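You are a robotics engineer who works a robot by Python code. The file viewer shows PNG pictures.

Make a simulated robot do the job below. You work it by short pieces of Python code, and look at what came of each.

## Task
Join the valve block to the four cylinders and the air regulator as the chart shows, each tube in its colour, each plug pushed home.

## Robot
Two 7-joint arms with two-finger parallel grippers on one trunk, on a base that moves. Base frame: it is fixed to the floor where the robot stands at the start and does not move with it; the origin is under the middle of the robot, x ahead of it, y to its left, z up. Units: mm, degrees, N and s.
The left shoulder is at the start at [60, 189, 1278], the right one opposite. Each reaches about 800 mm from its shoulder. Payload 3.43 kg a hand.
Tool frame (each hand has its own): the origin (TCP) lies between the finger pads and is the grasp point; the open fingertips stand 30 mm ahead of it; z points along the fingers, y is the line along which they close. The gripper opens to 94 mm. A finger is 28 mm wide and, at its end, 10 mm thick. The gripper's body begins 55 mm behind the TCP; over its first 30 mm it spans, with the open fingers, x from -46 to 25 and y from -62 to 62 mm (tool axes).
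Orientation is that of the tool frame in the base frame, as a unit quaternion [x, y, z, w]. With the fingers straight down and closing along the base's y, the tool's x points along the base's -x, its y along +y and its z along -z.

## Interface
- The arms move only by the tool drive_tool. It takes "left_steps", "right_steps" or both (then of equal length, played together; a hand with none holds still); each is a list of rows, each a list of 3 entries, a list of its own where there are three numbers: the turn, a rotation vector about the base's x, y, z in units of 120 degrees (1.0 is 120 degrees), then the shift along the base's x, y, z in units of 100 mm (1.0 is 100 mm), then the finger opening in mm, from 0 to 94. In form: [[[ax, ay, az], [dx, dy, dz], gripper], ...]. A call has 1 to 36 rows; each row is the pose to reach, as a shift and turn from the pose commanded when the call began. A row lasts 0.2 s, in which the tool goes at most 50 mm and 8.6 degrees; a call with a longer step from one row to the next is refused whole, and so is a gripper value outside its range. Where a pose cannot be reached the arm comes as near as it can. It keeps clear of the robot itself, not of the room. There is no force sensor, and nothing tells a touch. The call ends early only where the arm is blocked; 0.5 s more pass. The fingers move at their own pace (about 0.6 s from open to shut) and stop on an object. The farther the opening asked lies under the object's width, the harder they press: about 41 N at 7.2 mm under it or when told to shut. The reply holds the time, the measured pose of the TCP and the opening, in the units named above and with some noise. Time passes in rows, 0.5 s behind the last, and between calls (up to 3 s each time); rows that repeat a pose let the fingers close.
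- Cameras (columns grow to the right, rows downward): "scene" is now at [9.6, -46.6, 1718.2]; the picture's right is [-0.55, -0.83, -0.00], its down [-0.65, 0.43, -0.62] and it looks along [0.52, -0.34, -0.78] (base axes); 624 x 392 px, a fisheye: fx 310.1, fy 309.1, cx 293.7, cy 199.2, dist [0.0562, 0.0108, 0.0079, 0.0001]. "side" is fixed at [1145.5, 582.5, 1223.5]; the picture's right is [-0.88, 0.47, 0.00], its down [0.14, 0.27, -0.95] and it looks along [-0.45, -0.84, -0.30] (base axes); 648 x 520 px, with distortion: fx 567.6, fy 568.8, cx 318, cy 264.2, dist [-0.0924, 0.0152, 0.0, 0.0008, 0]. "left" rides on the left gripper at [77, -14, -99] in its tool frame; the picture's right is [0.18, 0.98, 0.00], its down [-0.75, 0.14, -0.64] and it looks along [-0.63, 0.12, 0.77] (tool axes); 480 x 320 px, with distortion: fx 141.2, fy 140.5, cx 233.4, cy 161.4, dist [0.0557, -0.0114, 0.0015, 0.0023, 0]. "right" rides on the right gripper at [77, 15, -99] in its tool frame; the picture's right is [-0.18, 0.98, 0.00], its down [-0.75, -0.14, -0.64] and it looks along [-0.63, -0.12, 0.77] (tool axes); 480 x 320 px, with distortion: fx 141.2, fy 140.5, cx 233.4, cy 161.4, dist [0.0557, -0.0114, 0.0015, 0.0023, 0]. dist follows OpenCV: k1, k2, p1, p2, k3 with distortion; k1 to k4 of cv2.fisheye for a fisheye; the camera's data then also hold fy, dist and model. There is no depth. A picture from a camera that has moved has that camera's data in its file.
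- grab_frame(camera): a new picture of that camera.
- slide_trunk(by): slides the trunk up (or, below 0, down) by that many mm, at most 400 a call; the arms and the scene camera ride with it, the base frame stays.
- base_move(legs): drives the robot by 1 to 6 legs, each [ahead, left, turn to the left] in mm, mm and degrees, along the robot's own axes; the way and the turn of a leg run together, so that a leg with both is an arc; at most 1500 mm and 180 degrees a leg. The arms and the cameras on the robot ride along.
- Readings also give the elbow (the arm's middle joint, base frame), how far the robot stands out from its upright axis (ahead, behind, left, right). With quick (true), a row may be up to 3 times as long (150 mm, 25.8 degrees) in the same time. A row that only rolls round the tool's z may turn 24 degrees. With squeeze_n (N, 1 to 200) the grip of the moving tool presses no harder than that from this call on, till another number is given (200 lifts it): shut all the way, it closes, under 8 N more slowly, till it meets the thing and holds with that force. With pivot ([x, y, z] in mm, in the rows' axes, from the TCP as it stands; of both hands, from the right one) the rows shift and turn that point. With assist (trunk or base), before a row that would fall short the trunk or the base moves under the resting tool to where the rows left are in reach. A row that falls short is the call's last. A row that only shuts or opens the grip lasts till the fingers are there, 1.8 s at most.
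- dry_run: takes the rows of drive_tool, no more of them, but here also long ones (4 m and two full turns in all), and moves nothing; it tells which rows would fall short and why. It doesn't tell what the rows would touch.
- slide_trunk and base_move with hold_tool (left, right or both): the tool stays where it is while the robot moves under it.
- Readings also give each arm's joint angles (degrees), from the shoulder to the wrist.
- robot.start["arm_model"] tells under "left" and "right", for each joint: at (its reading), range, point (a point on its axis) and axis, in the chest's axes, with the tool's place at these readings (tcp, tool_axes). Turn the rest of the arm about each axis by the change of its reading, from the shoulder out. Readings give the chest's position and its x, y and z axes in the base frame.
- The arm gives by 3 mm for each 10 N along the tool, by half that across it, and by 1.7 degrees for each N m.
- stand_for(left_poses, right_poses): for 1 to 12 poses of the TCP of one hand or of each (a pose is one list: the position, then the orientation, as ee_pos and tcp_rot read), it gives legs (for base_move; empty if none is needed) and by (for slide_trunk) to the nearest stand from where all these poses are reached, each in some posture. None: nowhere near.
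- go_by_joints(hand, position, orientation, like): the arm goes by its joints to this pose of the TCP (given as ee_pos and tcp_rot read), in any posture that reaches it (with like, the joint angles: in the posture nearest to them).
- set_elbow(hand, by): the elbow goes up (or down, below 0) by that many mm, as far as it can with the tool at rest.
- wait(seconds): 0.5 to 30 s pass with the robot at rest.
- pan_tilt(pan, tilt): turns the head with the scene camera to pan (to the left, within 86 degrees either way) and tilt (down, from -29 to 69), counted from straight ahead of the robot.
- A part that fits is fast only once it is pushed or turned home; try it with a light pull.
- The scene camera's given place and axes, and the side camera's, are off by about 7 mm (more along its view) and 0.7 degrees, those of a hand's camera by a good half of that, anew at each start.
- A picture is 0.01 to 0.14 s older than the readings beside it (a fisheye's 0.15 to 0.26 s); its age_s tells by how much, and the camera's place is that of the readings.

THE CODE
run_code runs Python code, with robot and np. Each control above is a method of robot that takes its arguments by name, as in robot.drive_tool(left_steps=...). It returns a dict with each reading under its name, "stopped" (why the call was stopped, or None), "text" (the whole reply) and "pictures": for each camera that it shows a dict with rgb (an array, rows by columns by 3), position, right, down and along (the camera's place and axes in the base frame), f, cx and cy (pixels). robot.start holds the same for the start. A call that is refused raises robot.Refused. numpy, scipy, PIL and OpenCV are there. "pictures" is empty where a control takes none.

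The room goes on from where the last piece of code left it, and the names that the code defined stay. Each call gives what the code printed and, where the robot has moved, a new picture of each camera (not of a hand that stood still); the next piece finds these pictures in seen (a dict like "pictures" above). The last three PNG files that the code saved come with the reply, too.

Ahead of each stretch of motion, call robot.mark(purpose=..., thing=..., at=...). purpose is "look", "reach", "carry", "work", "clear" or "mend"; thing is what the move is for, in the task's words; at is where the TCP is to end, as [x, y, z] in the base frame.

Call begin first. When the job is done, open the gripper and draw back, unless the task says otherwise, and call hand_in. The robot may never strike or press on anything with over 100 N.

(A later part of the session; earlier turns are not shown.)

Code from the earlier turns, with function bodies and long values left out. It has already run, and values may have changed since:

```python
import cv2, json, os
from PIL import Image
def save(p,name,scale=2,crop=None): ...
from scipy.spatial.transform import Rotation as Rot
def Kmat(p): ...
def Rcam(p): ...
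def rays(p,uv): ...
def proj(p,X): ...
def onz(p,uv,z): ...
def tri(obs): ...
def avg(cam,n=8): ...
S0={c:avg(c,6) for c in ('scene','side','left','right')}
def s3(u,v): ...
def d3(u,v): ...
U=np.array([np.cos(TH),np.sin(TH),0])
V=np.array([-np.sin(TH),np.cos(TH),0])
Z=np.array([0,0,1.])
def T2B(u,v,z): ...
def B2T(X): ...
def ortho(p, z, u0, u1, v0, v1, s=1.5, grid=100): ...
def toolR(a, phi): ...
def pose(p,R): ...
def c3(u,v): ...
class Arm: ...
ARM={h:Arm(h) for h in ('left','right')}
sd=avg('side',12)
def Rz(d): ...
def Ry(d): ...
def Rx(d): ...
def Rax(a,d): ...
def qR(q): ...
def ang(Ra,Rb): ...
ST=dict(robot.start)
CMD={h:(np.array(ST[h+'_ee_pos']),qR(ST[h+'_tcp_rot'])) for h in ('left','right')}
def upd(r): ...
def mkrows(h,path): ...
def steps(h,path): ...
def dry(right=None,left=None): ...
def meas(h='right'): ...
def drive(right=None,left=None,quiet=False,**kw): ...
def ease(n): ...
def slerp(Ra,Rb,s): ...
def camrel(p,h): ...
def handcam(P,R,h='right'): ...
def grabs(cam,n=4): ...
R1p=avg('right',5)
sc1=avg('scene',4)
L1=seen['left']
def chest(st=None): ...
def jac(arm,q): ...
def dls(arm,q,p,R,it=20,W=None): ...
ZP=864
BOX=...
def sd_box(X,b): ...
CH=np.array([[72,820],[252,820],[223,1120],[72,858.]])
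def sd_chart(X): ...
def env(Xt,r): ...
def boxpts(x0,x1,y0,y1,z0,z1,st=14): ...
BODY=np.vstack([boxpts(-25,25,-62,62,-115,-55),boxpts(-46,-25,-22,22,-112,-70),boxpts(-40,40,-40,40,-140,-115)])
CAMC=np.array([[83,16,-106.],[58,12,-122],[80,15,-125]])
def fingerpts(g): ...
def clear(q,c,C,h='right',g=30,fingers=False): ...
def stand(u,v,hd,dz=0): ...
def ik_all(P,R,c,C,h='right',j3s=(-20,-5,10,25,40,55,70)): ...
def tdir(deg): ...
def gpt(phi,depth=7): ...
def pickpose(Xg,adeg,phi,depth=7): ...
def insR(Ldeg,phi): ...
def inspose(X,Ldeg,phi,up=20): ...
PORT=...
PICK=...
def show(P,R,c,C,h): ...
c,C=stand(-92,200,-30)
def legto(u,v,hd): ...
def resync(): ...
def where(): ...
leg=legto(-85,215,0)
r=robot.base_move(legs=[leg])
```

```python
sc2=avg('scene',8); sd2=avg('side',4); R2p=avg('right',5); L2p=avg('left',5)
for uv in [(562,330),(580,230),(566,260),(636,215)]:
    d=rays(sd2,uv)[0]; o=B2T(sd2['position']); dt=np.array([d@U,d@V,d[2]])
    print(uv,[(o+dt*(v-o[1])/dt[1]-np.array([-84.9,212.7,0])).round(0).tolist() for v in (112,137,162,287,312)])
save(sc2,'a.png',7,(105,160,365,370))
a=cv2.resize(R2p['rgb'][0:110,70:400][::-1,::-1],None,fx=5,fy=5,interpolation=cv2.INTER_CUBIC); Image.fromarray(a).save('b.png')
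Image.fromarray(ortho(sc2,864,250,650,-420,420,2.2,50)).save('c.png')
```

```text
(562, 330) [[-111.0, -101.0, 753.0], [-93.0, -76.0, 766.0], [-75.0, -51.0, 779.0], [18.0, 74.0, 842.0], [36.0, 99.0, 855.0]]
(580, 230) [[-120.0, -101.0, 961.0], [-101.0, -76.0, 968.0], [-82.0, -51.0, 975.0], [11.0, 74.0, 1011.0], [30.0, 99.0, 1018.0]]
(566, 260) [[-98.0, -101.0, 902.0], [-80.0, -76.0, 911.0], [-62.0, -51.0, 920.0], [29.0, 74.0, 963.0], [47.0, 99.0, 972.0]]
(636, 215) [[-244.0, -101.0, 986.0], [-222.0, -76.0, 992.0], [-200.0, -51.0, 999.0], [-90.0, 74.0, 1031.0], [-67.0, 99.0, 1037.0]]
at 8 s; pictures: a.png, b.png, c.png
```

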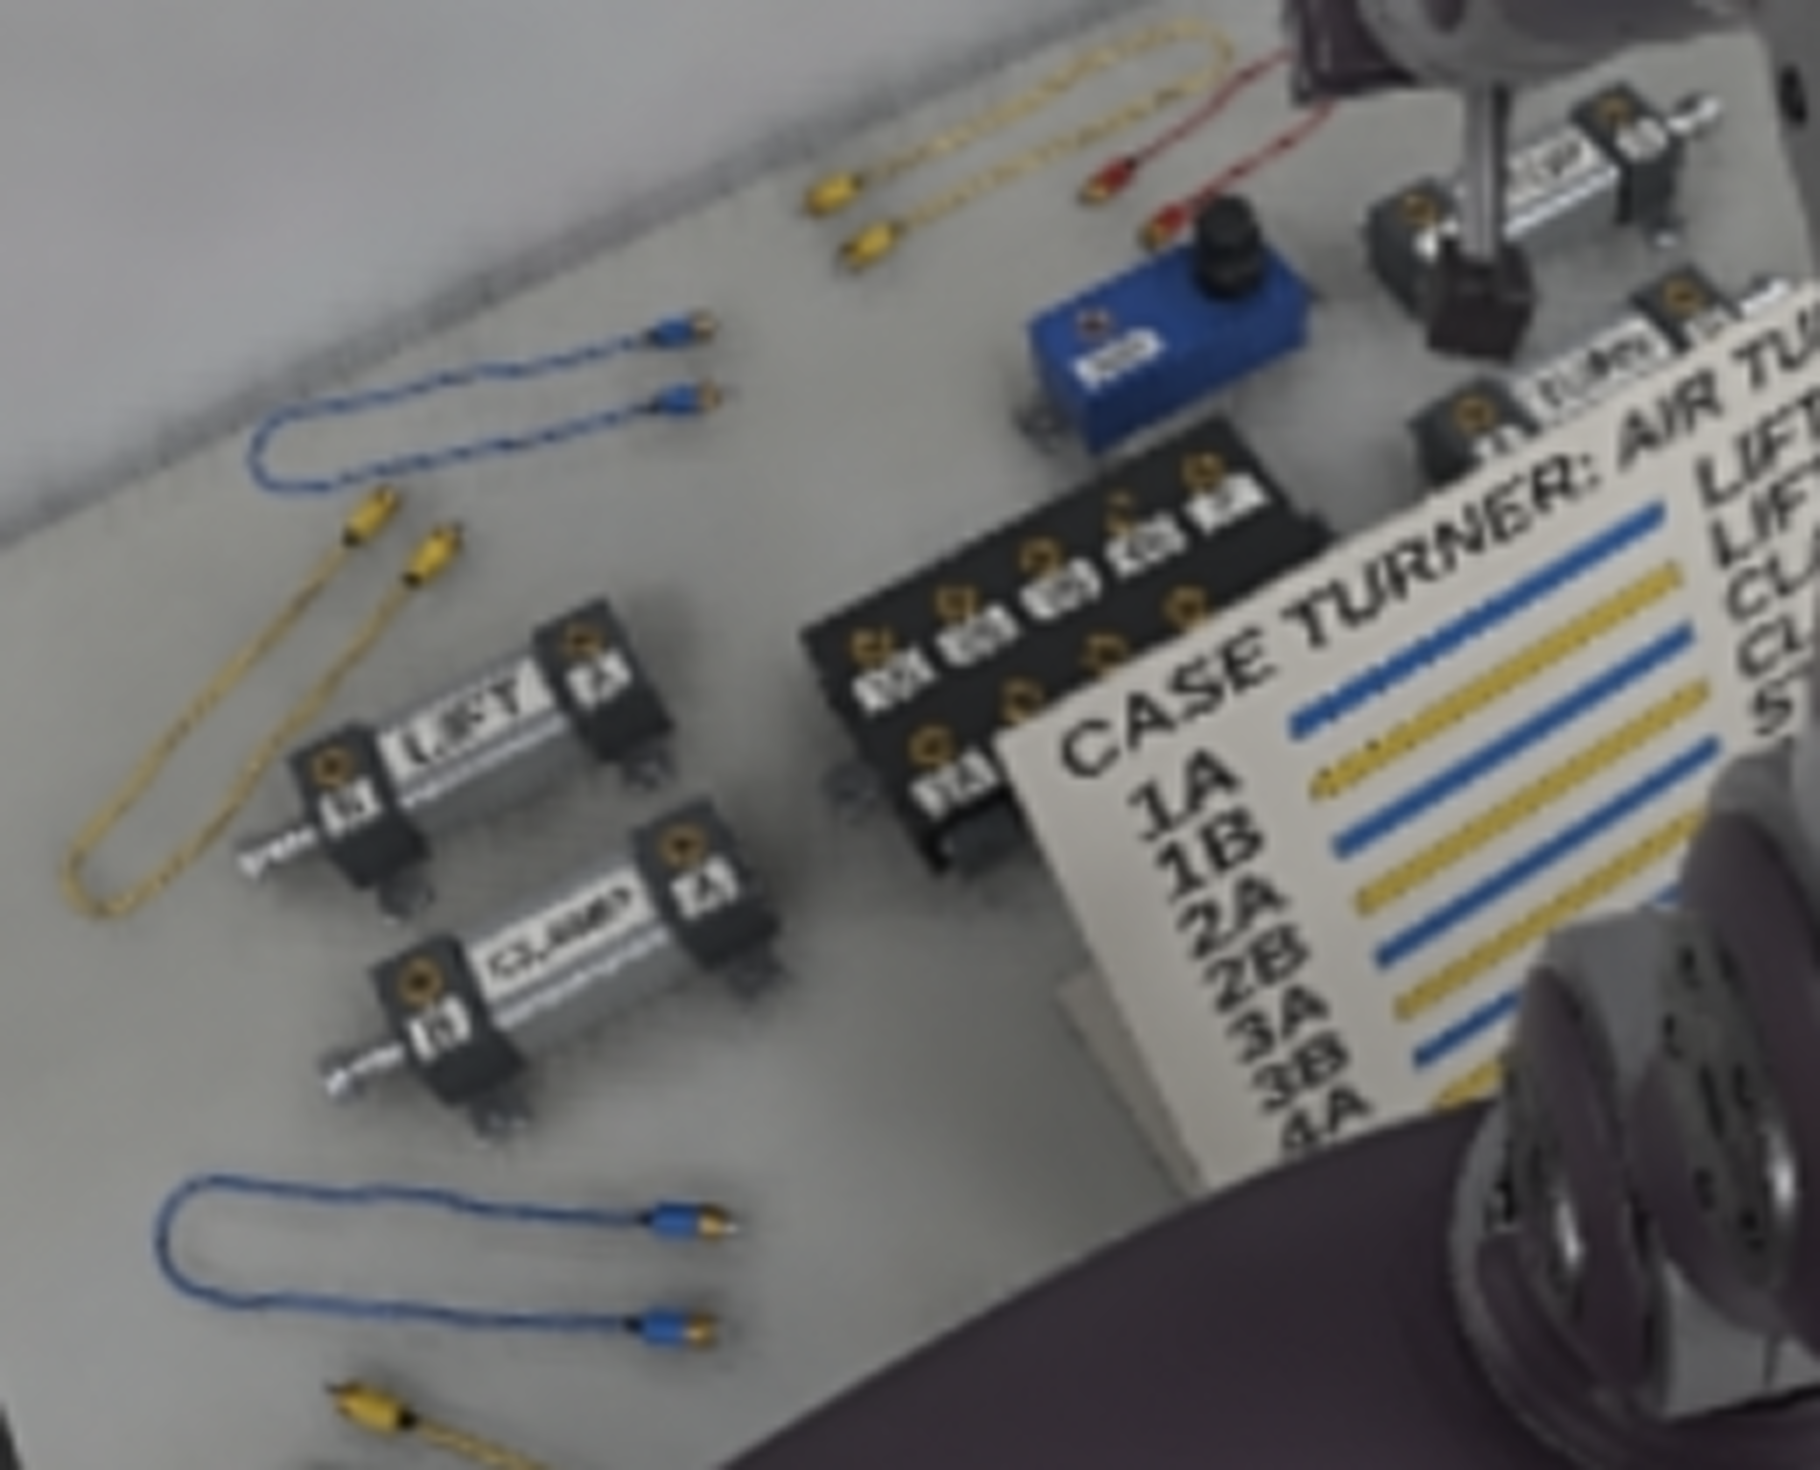

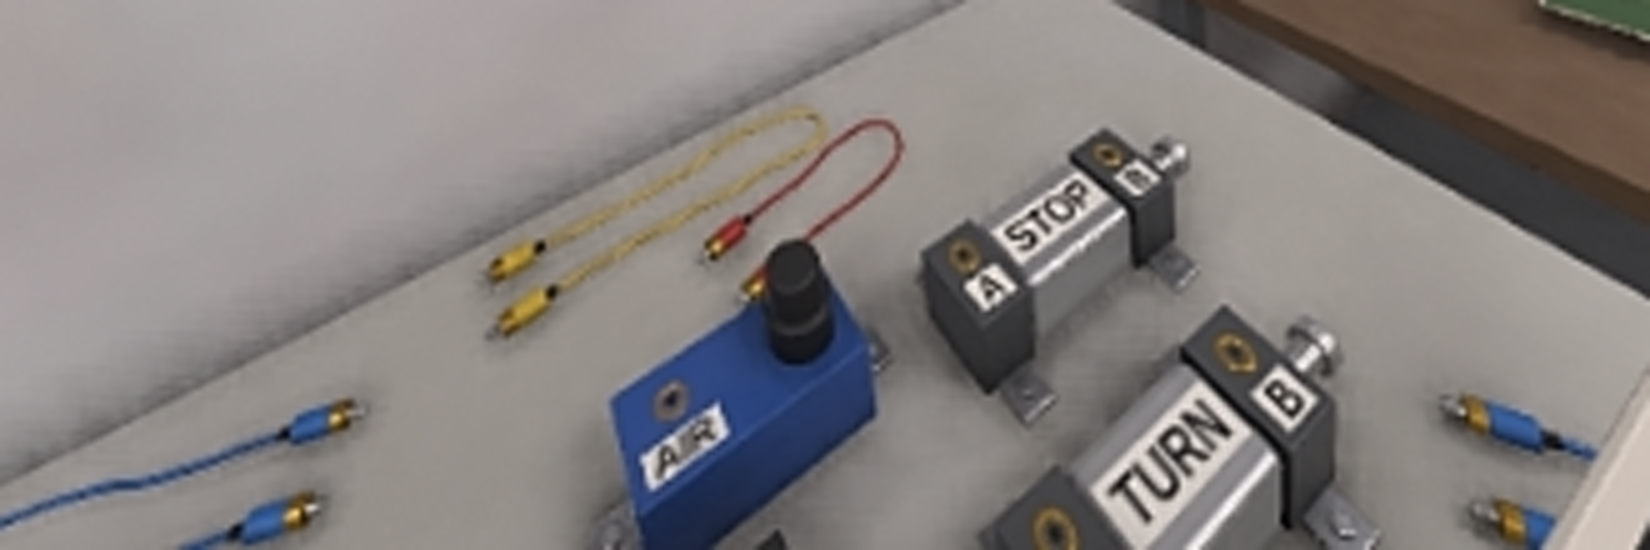

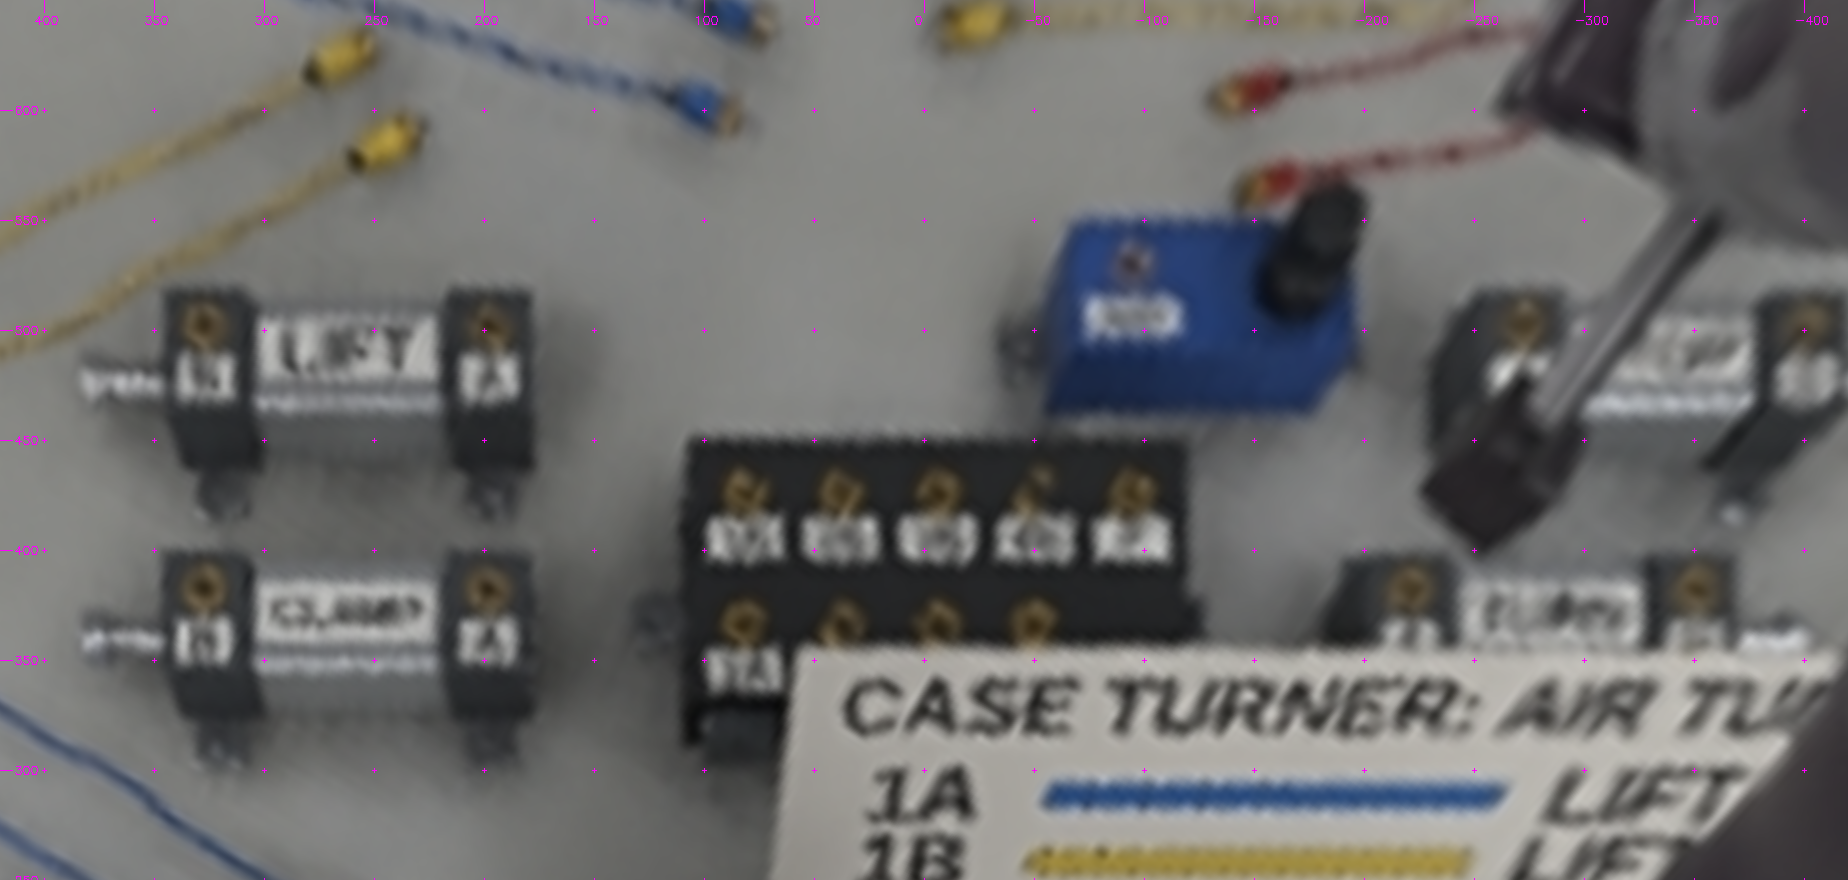

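```python
from scipy.optimize import least_squares, minimize
from scipy.ndimage import gaussian_filter
PARTS=[dict(n='tube',r=2.2,s0=-52,s1=-37),dict(n='relief',r=4.,s0=-37,s1=-30),dict(n='body',r=8.,s0=-30,s1=-8),dict(n='brass',r=8.3,s0=-8,s1=0),dict(n='pin',r=2.3,s0=0,s1=10)]
def cast(o,D,X,a,parts):
    w=o-X; wa=w@a; Da=D@a; wp=w-wa*a; Dp=D-Da[:,None]*a
    A=(Dp*Dp).sum(1)+1e-12; B=Dp@wp; Cc=wp@wp
    tb=np.full(len(D),1e9); lab=np.full(len(D),-1); cap=np.zeros(len(D),bool)
    for i,p in enumerate(parts):
        disc=B*B-A*(Cc-p['r']**2); ok=disc>0; sq=np.sqrt(np.maximum(disc,0)); t0=(-B-sq)/A; t1=(-B+sq)/A
        ta=(p['s0']-wa)/(Da+1e-12); tc=(p['s1']-wa)/(Da+1e-12); lo=np.minimum(ta,tc); hi=np.maximum(ta,tc)
        te=np.maximum(t0,lo); ok&=te<np.minimum(t1,hi); ok&=te<tb
        tb[ok]=te[ok]; lab[ok]=i; cap[ok]=(lo>t0)[ok]
    N=wp+Dp*np.where(lab>=0,tb,0)[:,None]; N/=np.linalg.norm(N,axis=1,keepdims=True)+1e-9
    return lab,cap,N,tb
class PlugView:
    def __init__(s,p,X,a,sig=.6,pad=5,SS=4,mask=None,parts=None,bgord=2):
        s.p=p; s.sig=sig; s.SS=SS; parts=parts or PARTS
        e1=np.cross(a,[.1,.2,1]); e1/=np.linalg.norm(e1); e2=np.cross(a,e1)
        q=proj(p,[X+a*t+9*(i*e1+j*e2) for t in (-40,0,9) for i,j in ((1,0),(-1,0),(0,1),(0,-1))])
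        H,W=p['rgb'].shape[:2]
        s.x0,s.y0=np.maximum(0,np.floor(q.min(0)-pad)).astype(int); s.x1,s.y1=np.minimum([W,H],np.ceil(q.max(0)+pad+1)).astype(int)
        xs=s.x0-.5+(np.arange((s.x1-s.x0)*SS)+.5)/SS; ys=s.y0-.5+(np.arange((s.y1-s.y0)*SS)+.5)/SS
        gx,gy=np.meshgrid(xs,ys); s.shape=gx.shape; s.D=rays(p,np.c_[gx.ravel(),gy.ravel()]); s.o=np.array(p['position'])
        s.I=p.get('rgbf',p['rgb']).astype(float)[s.y0:s.y1,s.x0:s.x1]
        lab=cast(s.o,s.D,X,a,[dict(pp,s0=max(pp['s0'],-42)) for pp in parts])[0].reshape(s.shape)
        m=cv2.resize((lab>=0).astype(np.float32),(s.x1-s.x0,s.y1-s.y0),interpolation=cv2.INTER_AREA)>0
        s.m=cv2.dilate(m.astype(np.uint8),cv2.getStructuringElement(cv2.MORPH_ELLIPSE,(2*pad-1,2*pad-1)))>0
        if mask is not None: s.m&=mask[s.y0:s.y1,s.x0:s.x1]
        yy,xx=np.mgrid[0:s.y1-s.y0,0:s.x1-s.x0]; xx=xx/xx.max()-.5; yy=yy/yy.max()-.5
        s.bg=[xx**i*yy**j for i in range(bgord+1) for j in range(bgord+1-i)]
        s.Wc=np.array([[.18,.18,.18],[.7,0,-.7],[-.4,.8,-.4]])
    def down(s,f):
        f=cv2.GaussianBlur(f.reshape(s.shape).astype(np.float32),(0,0),s.sig*s.SS)
        return cv2.resize(f,(s.x1-s.x0,s.y1-s.y0),interpolation=cv2.INTER_AREA)
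    def model(s,X,a,parts=None):
        parts=parts or PARTS
        lab,cap,N,tb=cast(s.o,s.D,X,a,parts); vd=X-s.o; e1=np.cross(a,vd); e1/=np.linalg.norm(e1); n1=N@e1; B=[]
        for i,pp in enumerate(parts):
            side=(lab==i)&~cap; B.append(s.down(side*1.))
            if pp['r']>6: B+= [s.down(side*n1),s.down(side*n1*n1),s.down(((lab==i)&cap)*1.)]
            else: B[-1]=s.down((lab==i)*1.)
        bg=s.down((lab<0)*1.); B+=[bg*b for b in s.bg]
        return np.stack(B,-1)
    def res(s,X,a,parts=None,full=False):
        B=s.model(X,a,parts); A=B[s.m]; Y=s.I[s.m]
        co=np.linalg.solve(A.T@A+1e-3*np.eye(A.shape[1]),A.T@Y)
        if full: return B@co
        return ((A@co-Y)@s.Wc.T).ravel()
    def pic(s,X,a,parts=None,k=8):
        M=s.res(X,a,parts,True); M[~s.m]=s.I[~s.m]*.6
        return cv2.resize(np.clip(np.hstack([s.I,M]),0,255).astype(np.uint8),None,fx=k,fy=k,interpolation=cv2.INTER_CUBIC)
def gn(f,x0,h,it=12,prior=None):
    x=np.array(x0,float); h=np.array(h,float); r=f(x); lam=1e-3
    for i in range(it):
        J=np.stack([(f(x+h[k]*np.eye(len(x))[k])-f(x-h[k]*np.eye(len(x))[k]))/2 for k in range(len(x))],1)
        A=J.T@J; g=J.T@r; ok=False
        for t in range(5):
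            d=-np.linalg.solve(A+lam*np.diag(np.diag(A))+1e-9*np.eye(len(x)),g); rn=f(x+d*h)
            if rn@rn<r@r: ok=True; x=x+d*h; r=rn; lam/=3; break
            lam=lam*10+.01
        if not ok or np.abs(d).max()<.03: break
    return x,r,np.sqrt(np.diag(np.linalg.pinv(A))*(r@r)/len(r))*h
def tile(ims,W=1800):
    rows=[];cur=[];w=0
    for im in ims:
        if w+im.shape[1]>W and cur: rows.append(cur);cur=[];w=0
        cur.append(im); w+=im.shape[1]+6
    rows.append(cur); out=[]
    for r in rows:
        h=max(i.shape[0] for i in r); row=np.hstack([np.pad(i,((0,h-i.shape[0]+6),(0,6),(0,0))) for i in r]); out.append(row)
    w=max(o.shape[1] for o in out); return np.vstack([np.pad(o,((0,0),(0,w-o.shape[1]),(0,0))) for o in out])
def fitflat(p,u,v,adeg,z,sig=.6,parts=None,rounds=2,pad=5,mask=None):
    x=np.array([u,v,adeg],float)
    for k in range(rounds):
        pv=PlugView(p,T2B(x[0],x[1],z),tdir(x[2]),sig,pad=pad+(3 if k==0 else 0),parts=parts,mask=mask)
        x,r,sd_=gn(lambda x:pv.res(T2B(x[0],x[1],z),tdir(x[2]),parts),x,[.5,.5,1.5])
    return x,np.sqrt((r*r).mean()),pv
ims=[];FS={}
for k,(u,v,a) in {'B3a':(106,481,95),'B3b':(63,474,95),'Y3a':(241,443,38),'Y3b':(210,477,38),'Y4a':(135,182,-66),'Y4b':(90,157,-66)}.items():
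    x,e,pv=fitflat(sd,u,v,a,828.); FS[k]=x; print(k,x,e); ims.append(pv.pic(T2B(x[0],x[1],828),tdir(x[2])))
Image.fromarray(tile(ims)).save('a.png')
```

```text
B3a [108.2 480.8  97.2] 9.340053496282405
B3b [ 63.5 474.2  86.8] 8.704248242646065
Y3a [245.6 448.5  42. ] 5.115326235792452
Y3b [214.4 483.5  41.9] 5.785222540445983
Y4a [138.4 185.3 -58.6] 5.60305844682985
Y4b [ 94.1 158.4 -65.8] 4.548775867177678
at 8 s; pictures: a.png
```

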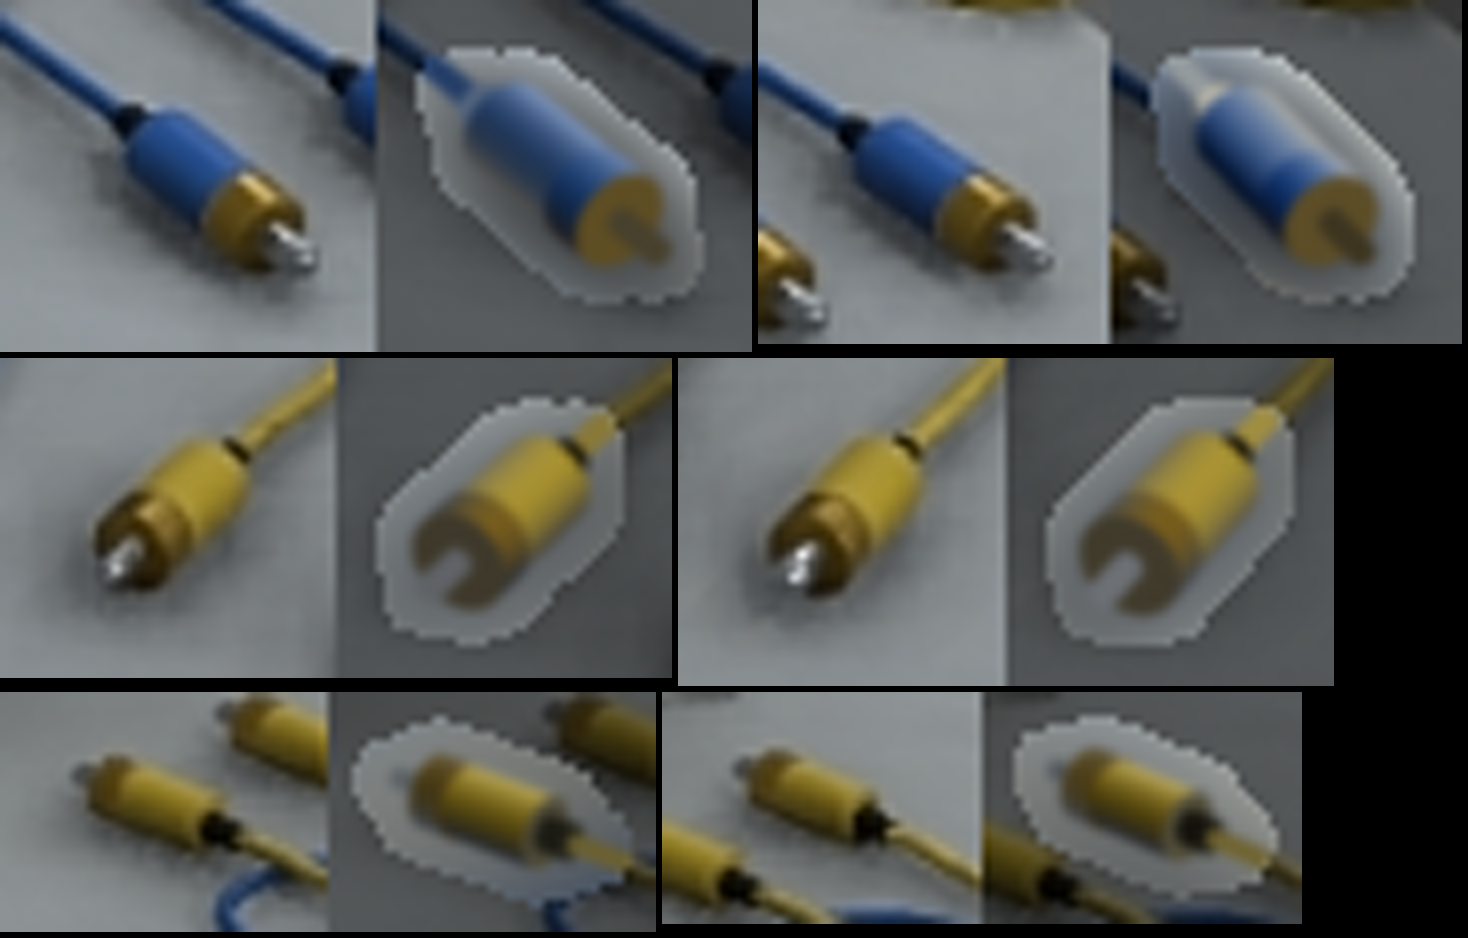

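```python
def mkparts(d):
    rb,rr,Lb,Lt,Lr,rl,rp,Lp,rt=d
    return [dict(n='tube',r=rt,s0=-56,s1=-Lt-Lr),dict(n='relief',r=rl,s0=-Lt-Lr,s1=-Lt),dict(n='body',r=rb,s0=-Lt,s1=-Lb),dict(n='brass',r=rr,s0=-Lb,s1=0),dict(n='pin',r=rp,s0=0,s1=Lp)]
dims=np.array([7,7.2,8,29,7,3.5,2.2,10,2.])
FS['B3a']=np.array([106,488,97.]); FS['B3b']=np.array([61,483,97.])
for rep in range(3):
    PARTS=mkparts(dims); pvs={}
    for k,x in FS.items():
        FS[k],e,pvs[k]=fitflat(sd,*x,828.,rounds=1,pad=2)
    def f(y):
        return np.concatenate([pvs[k].res(T2B(y[9+3*i],y[10+3*i],828),tdir(y[11+3*i]),mkparts(y[:9])) for i,k in enumerate(FS)])
    if rep<2:
        dims,r,s_=gn(lambda d:f(np.r_[d,np.concatenate(list(FS.values()))]),dims,[.3,.3,.6,.6,.6,.3,.3,.6,.3],it=5)
    else:
        y,r,s_=gn(f,np.r_[dims,np.concatenate(list(FS.values()))],[.3,.3,.6,.6,.6,.3,.3,.6,.3]+[.5,.5,1.5]*6,it=4); dims=y[:9]
        for i,k in enumerate(FS): FS[k]=y[9+3*i:12+3*i]
    print(np.round(dims,2).tolist(),np.sqrt((r*r).mean()))
PARTS=mkparts(dims); print(FS)
Image.fromarray(tile([pvs[k].pic(T2B(x[0],x[1],828),tdir(x[2])) for k,x in FS.items()])).save('a.png')
```

```text
[7.24, 6.62, 8.35, 28.12, 8.48, 2.93, 2.62, 4.96, 2.13] 4.619202503213495
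[7.24, 6.62, 8.35, 28.12, 8.48, 2.93, 2.62, 4.96, 2.13] 4.71244048334516
[7.18, 6.55, 8.18, 27.76, 8.45, 2.89, 2.47, 4.59, 2.08] 4.686680743901832
{'B3a': array([106. , 486. ,  99.5]), 'B3b': array([ 61.9, 479.6, 102.2]), 'Y3a': array([243.9, 446.6,  41.7]), 'Y3b': array([212.8, 481.8,  41.7]), 'Y4a': array([137.7, 184.1, -59.6]), 'Y4b': array([ 93.5, 157.8, -65.9])}
at 8 s; pictures: a.png
```

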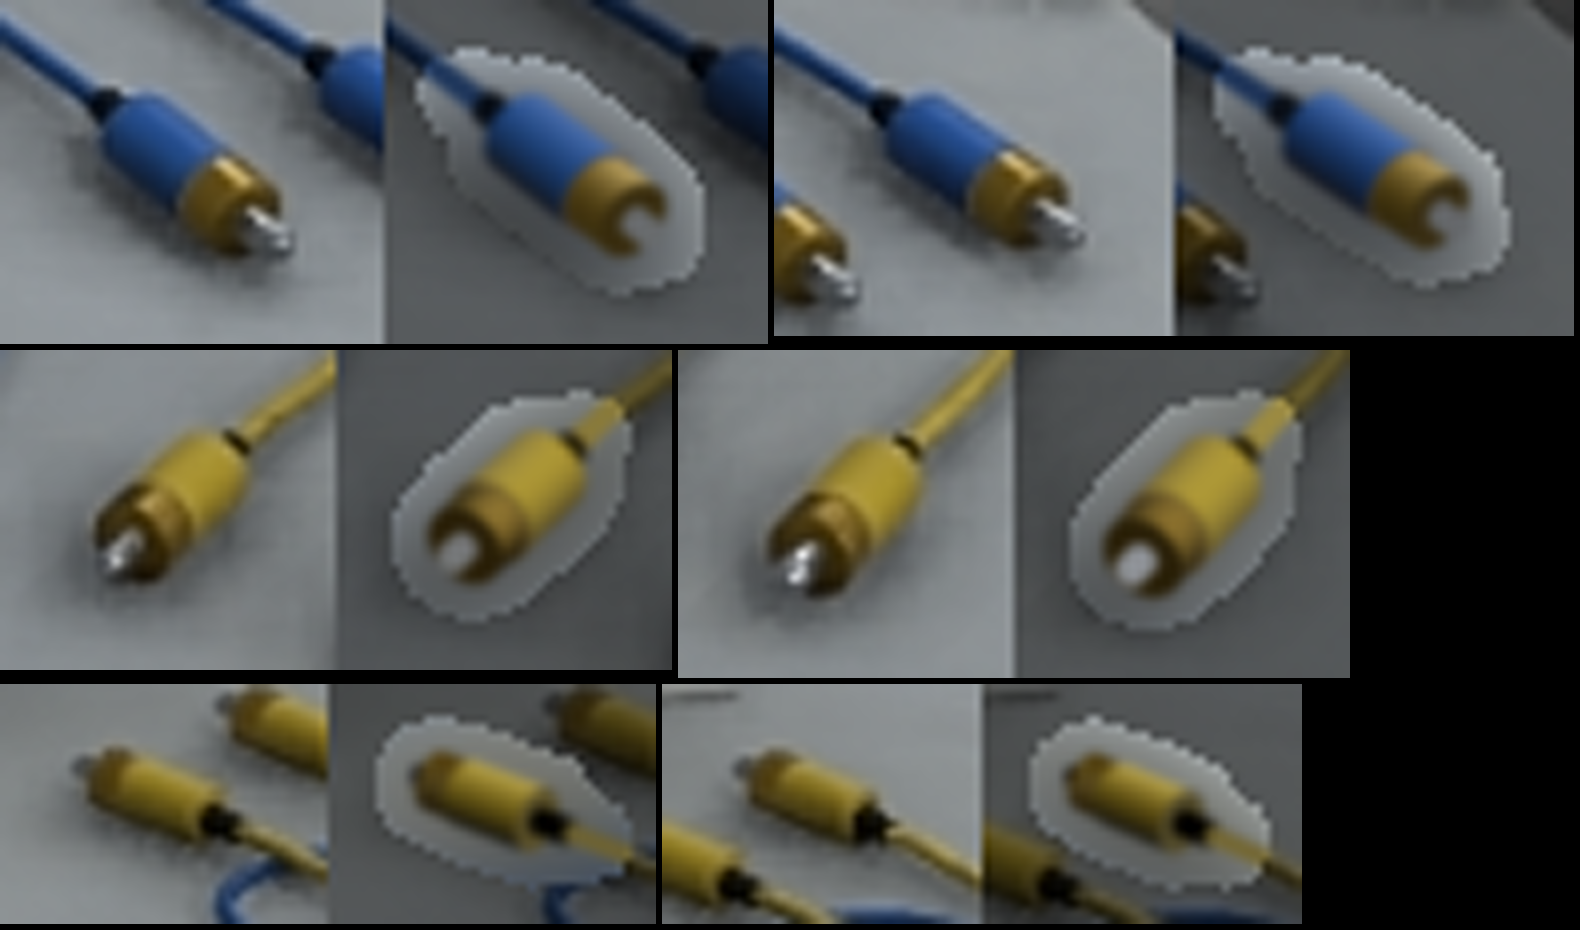

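```python
dims=np.array([7.1,6.8,8,28,8.3,3.0,2.2,9,2.05]); PARTS=mkparts(dims)
SIG={'scene':.8,'side':.6,'right':.55,'left':1.1}
def ringfit(p,X,sig,ro=8.3,ri=4.6,win=13,search=0,mask=None,ret=False):
    X=np.array(X,float); SS=4; I=p.get('rgbf',p['rgb']).astype(float); H,W=I.shape[:2]
    th=np.linspace(0,6.3,12); q=proj(p,X+(win+search)*np.c_[np.cos(th),np.sin(th),0*th])
    x0,y0=np.floor(q.min(0)-2).astype(int); x1,y1=np.ceil(q.max(0)+3).astype(int)
    if x0<0 or y0<0 or x1>W or y1>H: return None
    gx,gy=np.meshgrid(x0-.5+(np.arange((x1-x0)*SS)+.5)/SS,y0-.5+(np.arange((y1-y0)*SS)+.5)/SS)
    G=onz(p,np.c_[gx.ravel(),gy.ravel()],X[2])[:,:2].reshape(gx.shape+(2,))
    J=I[y0:y1,x0:x1]; br=J[...,0]-J[...,2]
    def dn(f): return cv2.resize(cv2.GaussianBlur(f.astype(np.float32),(0,0),sig*SS),(x1-x0,y1-y0),interpolation=cv2.INTER_AREA)
    def tm(c):
        r=np.linalg.norm(G-c,axis=-1); return dn(np.clip((ro-r)*2+.5,0,1)*np.clip((r-ri)*2+.5,0,1))
    c=X[:2].copy()
    if search:
        best=-1e9
        for du in np.arange(-search,search+.1,2.5):
            for dv in np.arange(-search,search+.1,2.5):
                t=tm(X[:2]+[du,dv]); s_=(t*(br-np.median(br))).sum()/np.sqrt((t*t).sum())
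                if s_>best: best=s_; c=X[:2]+[du,dv]
    for rep in range(2):
        m=cv2.dilate((dn(np.linalg.norm(G-c,axis=-1)<win-2)>.3).astype(np.uint8),np.ones((3,3),np.uint8))>0
        if mask is not None: m&=mask[y0:y1,x0:x1]
        def f(c):
            A=np.c_[tm(c)[m],np.ones(m.sum())]; co=np.linalg.lstsq(A,br[m],rcond=None)[0]; f.co=co; return A@co-br[m]
        c,r,s_=gn(f,c,[.4,.4],it=8)
    f(c); Xn=np.r_[c,X[2]]; uv=proj(p,Xn)[0]
    k=max(4,int(130/max(J.shape[:2]))); pic=cv2.resize(np.clip(J*1.3,0,255).astype(np.uint8),None,fx=k,fy=k,interpolation=cv2.INTER_CUBIC)
    for rr in (0.3,ro):
        th=np.linspace(0,6.3,14); qq=(proj(p,Xn+rr*np.c_[np.cos(th),np.sin(th),0*th])-[x0,y0]+.5)*k-.5
        for t in qq: cv2.circle(pic,(int(round(t[0])),int(round(t[1]))),1,(0,255,0),-1)
    return dict(uv=uv,X=Xn,amp=f.co[0],rel=np.sqrt((r*r).mean())/abs(f.co[0]),pic=pic)
PORT={'1A':(362,81),'2A':(362,37),'3A':(362,-7),'4A':(362,-51),'1B':(422,81),'2B':(422,37),'3B':(422,-7),'4B':(422,-51),'P':(422,-95),'LA':(500,198),'LB':(500,328),'CA':(380,198),'CB':(380,328),'SA':(500,-273),'SB':(500,-403),'TA':(380,-221),'TB':(380,-351),'AIR':(525,-97)}
PX={k:T2B(*v,866 if k!='AIR' else 872) for k,v in PORT.items()}
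VIEWS={}; OBS=[]
def addview(name,cam,p,keys,search=7,show=True,cp=None):
    VIEWS[name]=(cam,p); pics=[]
    for o in [o for o in OBS if o[0]==name and o[1] in keys]: OBS.remove(o)
    for k in keys:
        r=ringfit(cp or p,PX[k],SIG[cam],search=search)
        if r is None: print(name,k,'outside'); continue
        OBS.append((name,k,tuple(r['uv']),.25)); cv2.putText(r['pic'],k,(2,12),0,.45,(255,0,255),1); pics.append(r['pic'])
        if show: print(name,k,B2T(r['X'])[:2],'amp %.0f rel %.2f'%(r['amp'],r['rel']),end='; ')
    return pics
pics=addview('sd','side',sd,['1A','2A','3A','4A','1B','2B','3B','4B','P','LA','LB','CA','CB','TA','TB'],10)
pics+=addview('sc2','scene',sc2,['1A','4A','1B','2B','3B','4B','P','LA','LB','CA','CB','TA','TB','SA','SB','AIR'],8)
pics+=addview('R2','right',R2p,['SA','SB','TB','AIR'],8)
pics+=addview('R1','right',R1p,['CB','CA','LB'],8)
pics+=addview('sc1','scene',sc1,['CB','CA','LB','LA'],8)
Image.fromarray(tile(pics)).save('a.png')
```

```text
sd 1A [356.8  69.2] amp 40 rel 0.10; sd 2A [356.6  25.2] amp 34 rel 0.09; sd 3A [355.4 -21. ] amp 38 rel 0.09; sd 4A [355.5 -65.9] amp 37 rel 0.09; sd 1B [418.   69.7] amp 38 rel 0.11; sd 2B [417.3  24.3] amp 45 rel 0.09; sd 3B [416.8 -20.5] amp 40 rel 0.09; sd 4B [416.2 -66.9] amp 41 rel 0.07; sd P [ 415.5 -111.1] amp 36 rel 0.07; sd LA [497.  188.5] amp 43 rel 0.12; sd LB [498.5 320.9] amp 48 rel 0.13; sd CA [374.5 190.3] amp 40 rel 0.12; sd CB [376.  323.2] amp 49 rel 0.15; sd TA [ 369.2 -240.2] amp 41 rel 0.08; sd TB [ 367.6 -370.4] amp 36 rel 0.08; sc2 1A [365.4  82.2] amp 60 rel 0.06; sc2 4A [364.2 -49.1] amp 59 rel 0.08; sc2 1B [424.2  81.8] amp 64 rel 0.06; sc2 2B [423.6  38.3] amp 64 rel 0.05; sc2 3B [424.3  -6.7] amp 62 rel 0.05; sc2 4B [421.  -47.5] amp 36 rel 0.16; sc2 P [424.2 -93.9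] amp 67 rel 0.05; sc2 LA [498.5 197. ] amp 53 rel 0.06; sc2 LB [499.9 326.8] amp 60 rel 0.05; sc2 CA [380.2 198.2] amp 55 rel 0.05; sc2 CB [380.5 326.5] amp 60 rel 0.07; sc2 TA [ 381.1 -220.1] amp 62 rel 0.04; sc2 TB [ 380.7 -349.8] amp 63 rel 0.05; sc2 SA [ 500.3 -271.7] amp 55 rel 0.06; sc2 SB [ 501.  -400.7] amp 50 rel 0.04; sc2 AIR [522.3 -92.9] amp 83 rel 0.16; R2 SA [ 498.4 -269.3] amp 49 rel 0.11; R2 SB [ 498.4 -401.7] amp 57 rel 0.08; R2 TB [ 377.9 -349.8] amp 59 rel 0.12; R2 AIR [523.2 -90. ] amp 96 rel 0.16; R1 CB [379.2 335.8] amp 53 rel 0.10; R1 CA [379.3 205.5] amp 56 rel 0.09; R1 LB [499.6 335. ] amp 43 rel 0.11; sc1 CB [382.8 328.6] amp 61 rel 0.05; sc1 CA [380.  200.8] amp 53 rel 0.06; sc1 LB [508.9 327.9] amp 38 rel 0.19; sc1 LA [500.4 199.4] amp 52 rel 0.03;
at 8 s; pictures: a.png
```

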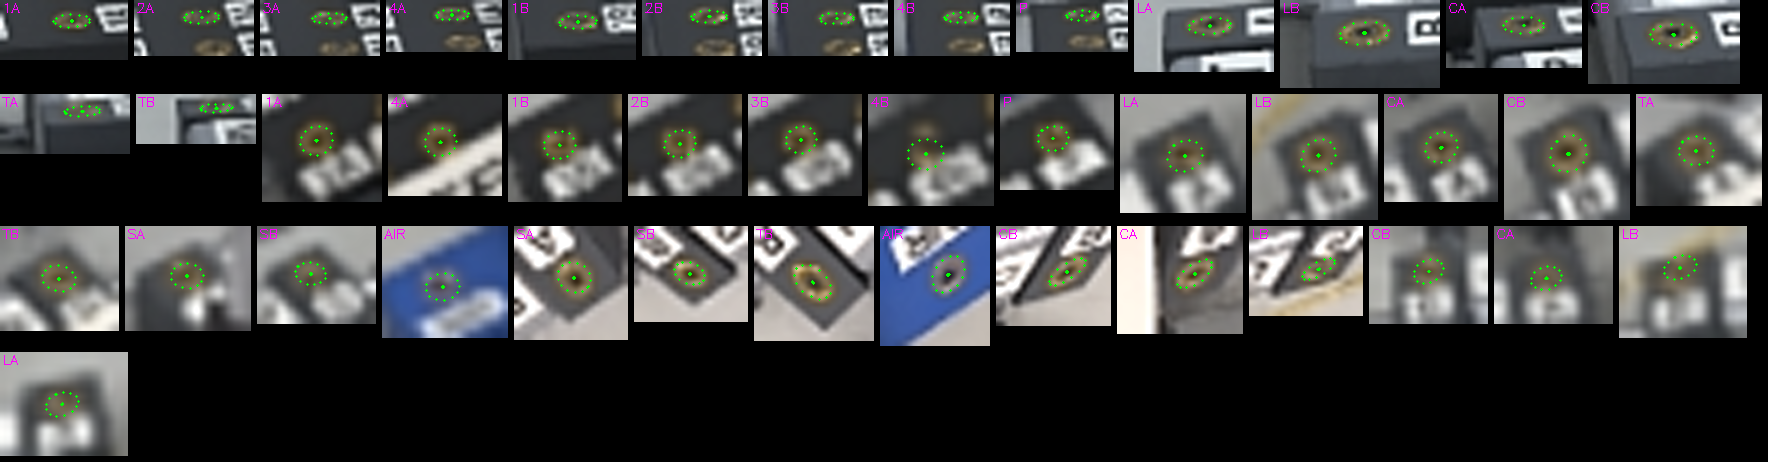

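```python
OBS=[o for o in OBS if (o[0],o[1]) not in (('sc2','4B'),('sc1','LB'))]
CAL={c:np.zeros(6) for c in ('scene','side','left','right')}
VN={}
def corr(p,cam,x=None,n=None):
    x=CAL[cam] if x is None else x
    if n is not None: x=x+n
    R=Rcam(p); q=dict(p); q['position']=np.array(p['position'])+R@x[:3]; M=R@Rot.from_rotvec(np.radians(x[3:])).as_matrix()
    q['right'],q['down'],q['along']=M.T; return q
FIX=dict(vu=394.,vv=-6.,vz=866.,yaw=0.,sv=44.,su=60.,cl=130.,cz=866.,Lu=500.,Lv=263.,Cu=380.,Cv=263.,Su=500.,Sv=-336.,Tu=380.,Tv=-285.,Au=523.,Av=-92.,Az=872.,zpl=827.)
def portxyz(F):
    y=np.radians(F['yaw']); eu=np.array([np.cos(y),np.sin(y)]); ev=np.array([-np.sin(y),np.cos(y)]); out={}
    for i in range(4):
        for j,n in enumerate('AB'): out['%d%s'%(i+1,n)]=T2B(*(np.array([F['vu'],F['vv']])+ev*F['sv']*(2-i)+eu*F['su']*(j-.5)),F['vz'])
    out['P']=T2B(*(np.array([F['vu'],F['vv']])-ev*F['sv']*2+eu*F['su']*.5),F['vz'])
    for c,sg in (('L',1),('C',1),('S',-1),('T',-1)):
        for j,n in enumerate('AB'): out[c+n]=T2B(*(np.array([F[c+'u'],F[c+'v']])+ev*sg*F['cl']*(j-.5)),F['cz'])
    out['AIR']=T2B(F['Au'],F['Av'],F['Az']); return out
PLUG={}; FREE={}; EXTRA=[]
def pointxyz(F,PL,FR):
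    X=portxyz(F)
    for k,x in PL.items():
        X[k+'f']=T2B(x[0],x[1],F['zpl'])-4*tdir(x[2]); X[k+'r']=X[k+'f']-24*tdir(x[2])
    X.update(FR); return X
def addplug(name,cam,p,key,init=None,pad=3,w=.3,mask=None):
    VIEWS[name]=(cam,p); cp=corr(p,cam,n=VN.get(name)); x0=PLUG[key] if init is None else init
    x,e,pv=fitflat(cp,*x0,FIX['zpl'],SIG[cam],pad=pad,mask=mask)
    if key not in PLUG: PLUG[key]=x
    for o in [o for o in OBS if o[0]==name and o[1] in (key+'f',key+'r')]: OBS.remove(o)
    X=T2B(x[0],x[1],FIX['zpl']); uv=proj(cp,[X-4*tdir(x[2]),X-28*tdir(x[2])])
    OBS.append((name,key+'f',tuple(uv[0]),w)); OBS.append((name,key+'r',tuple(uv[1]),w)); print(name,key,x,'e %.1f'%e)
    pic=pv.pic(X,tdir(x[2]),k=max(3,int(200/max(pv.I.shape[:2])))); cv2.putText(pic,name+key,(2,12),0,.45,(255,0,255),1); return pic
def BA(verbose=True):
    global PX
    fk=list(FIX); pk=list(PLUG); rk=list(FREE); vk=[v for v in VIEWS if VIEWS[v][0]!='side' and any(o[0]==v for o in OBS)]; ck=list(CAL)
    x0=np.concatenate([[FIX[k] for k in fk]]+[CAL[c] for c in ck]+[PLUG[k] for k in pk]+[FREE[k] for k in rk]+[VN.get(v,np.zeros(6)) for v in vk])
    byv={}
    for o in OBS: byv.setdefault(o[0],[]).append(o)
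    def un(x):
        i=len(fk); F=dict(zip(fk,x[:i])); Cs={c:x[i+6*j:i+6*j+6] for j,c in enumerate(ck)}; i+=6*len(ck)
        PL={k:x[i+3*j:i+3*j+3] for j,k in enumerate(pk)}; i+=3*len(pk)
        FR={k:x[i+3*j:i+3*j+3] for j,k in enumerate(rk)}; i+=3*len(rk)
        return F,Cs,PL,FR,{v:x[i+6*j:i+6*j+6] for j,v in enumerate(vk)}
    def f(x,det=False):
        F,Cs,PL,FR,Vn=un(x); X=pointxyz(F,PL,FR); r=[]; D={}
        for v,os_ in byv.items():
            cam,p=VIEWS[v]; cp=corr(p,cam,Cs[cam],Vn.get(v)); e=proj(cp,[X[o[1]] for o in os_])-np.array([o[2] for o in os_]); D[v]=e
            e=e/np.array([o[3] for o in os_])[:,None]; e=e.ravel(); r.append(np.sign(e)*np.sqrt(2*4*(np.sqrt(1+e*e/4)-1)))
        for c in ck: r.append(Cs[c]/(np.array([5,5,8,.5,.5,.5]) if c in('scene','side') else np.array([2.7,2.7,4,.3,.3,.3])))
        for v in vk: r.append(Vn[v]/np.array([.35,.35,.35,.08,.08,.08]))
        for fn in EXTRA: r.append(fn(F,Cs,X))
        if det: return D
        return np.concatenate(r)
    s=least_squares(f,x0,x_scale='jac',max_nfev=30)
    F,Cs,PL,FR,Vn=un(s.x); FIX.update(F); CAL.update(Cs); PLUG.update(PL); FREE.update(FR); VN.update(Vn); PX=portxyz(FIX)
    sg=np.sqrt(np.diag(np.linalg.pinv(s.jac.T@s.jac))); SF,SC,SP,_,_=un(sg)
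    if verbose:
        print(' '.join('%s %.2f(%.2f)'%(k,FIX[k],SF[k]) for k in fk))
        for c in ck: print(c,np.round(CAL[c],2).tolist(),np.round(SC[c],2).tolist())
        D=f(s.x,True); print('rms',{v:round(float(np.sqrt((e*e).mean())),2) for v,e in D.items()})
        print('bad',[(v,byv[v][i][1],e[i].round(1).tolist()) for v,e in D.items() for i in range(len(e)) if np.abs(e[i]).max()>3*byv[v][i][3]])
    return SP
BA()
pics=[]
for k,x in {'B3a':(108,490,98),'B3b':(64,483,100),'Y3a':(246,450,42),'Y3b':(215,485,42),'Y4a':(141,190,-62),'Y4b':(97,164,-66)}.items():
    X=onz(corr(sd,'side'),proj(sd,T2B(*FS[k][:2],828)),FIX['zpl'])[0]; x=(*B2T(X)[:2],FS[k][2])
    pics.append(addplug('sd','side',sd,k,x)); pics.append(addplug('sc1','scene',sc1,k))
for k,uv,a in (('B2a',(105+722/7,160+1223/7),-122),('B2b',(105+712/7,160+1331/7),-122)):
    X=onz(corr(sc2,'scene'),np.array(uv)-.43,FIX['zpl'])[0]; pics.append(addplug('sc2','scene',sc2,k,(*B2T(X)[:2],a)))
    pics.append(addplug('sd','side',sd,k)); pics.append(addplug('sc1','scene',sc1,k)); pics.append(addplug('L0','left',S0['left'],k))
Image.fromarray(tile(pics)).save('a.png')
```

```text
vu 393.06(2.88) vv -2.04(2.93) vz 869.60(3.51) yaw -0.39(0.19) sv 44.18(0.29) su 59.62(0.42) cl 129.92(0.72) cz 869.20(3.48) Lu 500.52(3.10) Lv 267.04(3.38) Cu 380.49(2.88) Cv 268.24(3.26) Su 496.94(3.38) Sv -333.81(3.45) Tu 377.34(3.08) Tv -282.25(3.32) Au 522.41(6.30) Av -90.60(2.97) Az 874.70(6.78) zpl 96868.81(0.00)
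scene [-0.05, -1.72, -10.44, -0.13, -0.04, 0.3] [3.96, 4.08, 3.93, 0.22, 0.21, 0.18]
side [1.1, 2.26, 4.33, -0.03, -0.34, -0.08] [3.97, 3.8, 6.06, 0.09, 0.18, 0.18]
left [-0.0, 0.0, 0.0, -0.0, 0.0, 0.0] [2.7, 2.7, 4.0, 0.3, 0.3, 0.3]
right [-0.2, -0.35, 1.05, -0.11, -0.14, 0.19] [2.38, 2.38, 3.11, 0.24, 0.2, 0.19]
rms {'sd': 0.09, 'sc2': 0.13, 'R2': 0.11, 'R1': 0.03, 'sc1': 0.21}
bad []
code16:63: RuntimeWarning: invalid value encountered in divide
  return x,r,np.sqrt(np.diag(np.linalg.pinv(A))*(r@r)/len(r))*h
code16:78: RuntimeWarning: Mean of empty slice.
  return x,np.sqrt((r*r).mean()),pv
numpy/_core/_methods.py:144: RuntimeWarning: invalid value encountered in scalar divide
  ret = ret.dtype.type(ret / rcount)
sd B3a [ 91118.  134028.8     99.5] e nan
Traceback (most recent call last):
  File "code19", line 27, in addplug
    x,e,pv=fitflat(cp,*x0,FIX['zpl'],SIG[cam],pad=pad,mask=mask)
           ~~~~~~~^^^^^^^^^^^^^^^^^^^^^^^^^^^^^^^^^^^^^^^^^^^^^^
  File "code16", line 76, in fitflat
    pv=PlugView(p,T2B(x[0],x[1],z),tdir(x[2]),sig,pad=pad+(3 if k==0 else 0),parts=parts,mask=mask)
  File "code16", line 24, in __init__
    gx,gy=np.meshgrid(xs,ys); s.shape=gx.shape; s.D=rays(p,np.c_[gx.ravel(),gy.ravel()]); s.o=np.array(p['position'])
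                                                    ~~~~^^^^^^^^^^^^^^^^^^^^^^^^^^^^^^^^
  File "code2", line 12, in rays
    n=n.reshape(-1,2); d=np.c_[n,np.ones(len(n))]@Rcam(p).T
      ^^^^^^^^^
AttributeError: 'NoneType' object has no attribute 'reshape'
at 8 s; pictures: none, as the robot has not moved
```

```python
FIX['zpl']=830.; PLUG.clear(); OBS=[o for o in OBS if o[1] in PX]
EXTRA=[lambda F,Cs,X:np.array([(F['zpl']-830)/10,(F['vz']-F['cz'])/1.0])]
pics=[]
for k in FS:
    X=onz(corr(sd,'side'),proj(sd,T2B(*FS[k][:2],828)),FIX['zpl'])[0]; x=(*B2T(X)[:2],FS[k][2])
    pics.append(addplug('sd','side',sd,k,x)); pics.append(addplug('sc1','scene',sc1,k))
for k,uv,a in (('B2a',(105+722/7,160+1223/7),-122),('B2b',(105+712/7,160+1331/7),-122)):
    X=onz(corr(sc2,'scene'),np.array(uv)-.43,FIX['zpl'])[0]; pics.append(addplug('sc2','scene',sc2,k,(*B2T(X)[:2],a)))
    pics.append(addplug('sd','side',sd,k)); pics.append(addplug('sc1','scene',sc1,k)); pics.append(addplug('L0','left',S0['left'],k))
for k in ('Y3a','Y3b','Y4a','Y4b','B3a'): pics.append(addplug('L0','left',S0['left'],k))
for k in ('B3a','B3b'): pics.append(addplug('R0','right',S0['right'],k))
Image.fromarray(tile(pics)).save('a.png')
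```

```text
sd B3a [113.5 489.2  99.6] e 5.3
sc1 B3a [108.2 483.1  99.7] e 1.8
sd B3b [ 70.3 482.8 102. ] e 5.3
sc1 B3b [ 64.5 475.7 100. ] e 1.8
sd Y3a [249.8 451.2  42.2] e 4.4
sc1 Y3a [244.1 444.8  43.6] e 1.6
sd Y3b [218.8 485.6  42.4] e 4.9
sc1 Y3b [213.3 478.5  42.5] e 1.6
sd Y4a [146.2 191.7 -60.4] e 4.1
sc1 Y4a [137.  184.3 -76.9] e 3.6
sd Y4b [103.1 165.6 -66.3] e 4.0
sc1 Y4b [ 96.4 156.4 -66. ] e 1.8
sc2 B2a [ 233.6  266.9 -124.3] e 2.1
sd B2a [ 238.5  274.6 -122.2] e 3.7
sc1 B2a [ 233.1  267.3 -123.1] e 2.0
L0 B2a [ 230.1  268.7 -122. ] e 0.9
sc2 B2b [ 195.8  291.9 -123.8] e 1.8
sd B2b [ 200.1  299.2 -122.4] e 3.5
sc1 B2b [ 195.2  291.4 -121.7] e 1.5
L0 B2b [ 191.8  293.2 -122.3] e 1.1
L0 Y3a [241.4 444.6  43.3] e 1.2
L0 Y3b [209.6 482.2  47.7] e 2.1
L0 Y4a [139.3 187.4 -70.6] e 3.0
L0 Y4b [ 95.2 160.  -66.7] e 1.5
L0 B3a [108.  512.6  91.1] e 1.8
R0 B3a [107.7 479.3  99.4] e 3.5
R0 B3b [ 64.3 471.7  98.6] e 3.9
at 8 s; pictures: a.png
```

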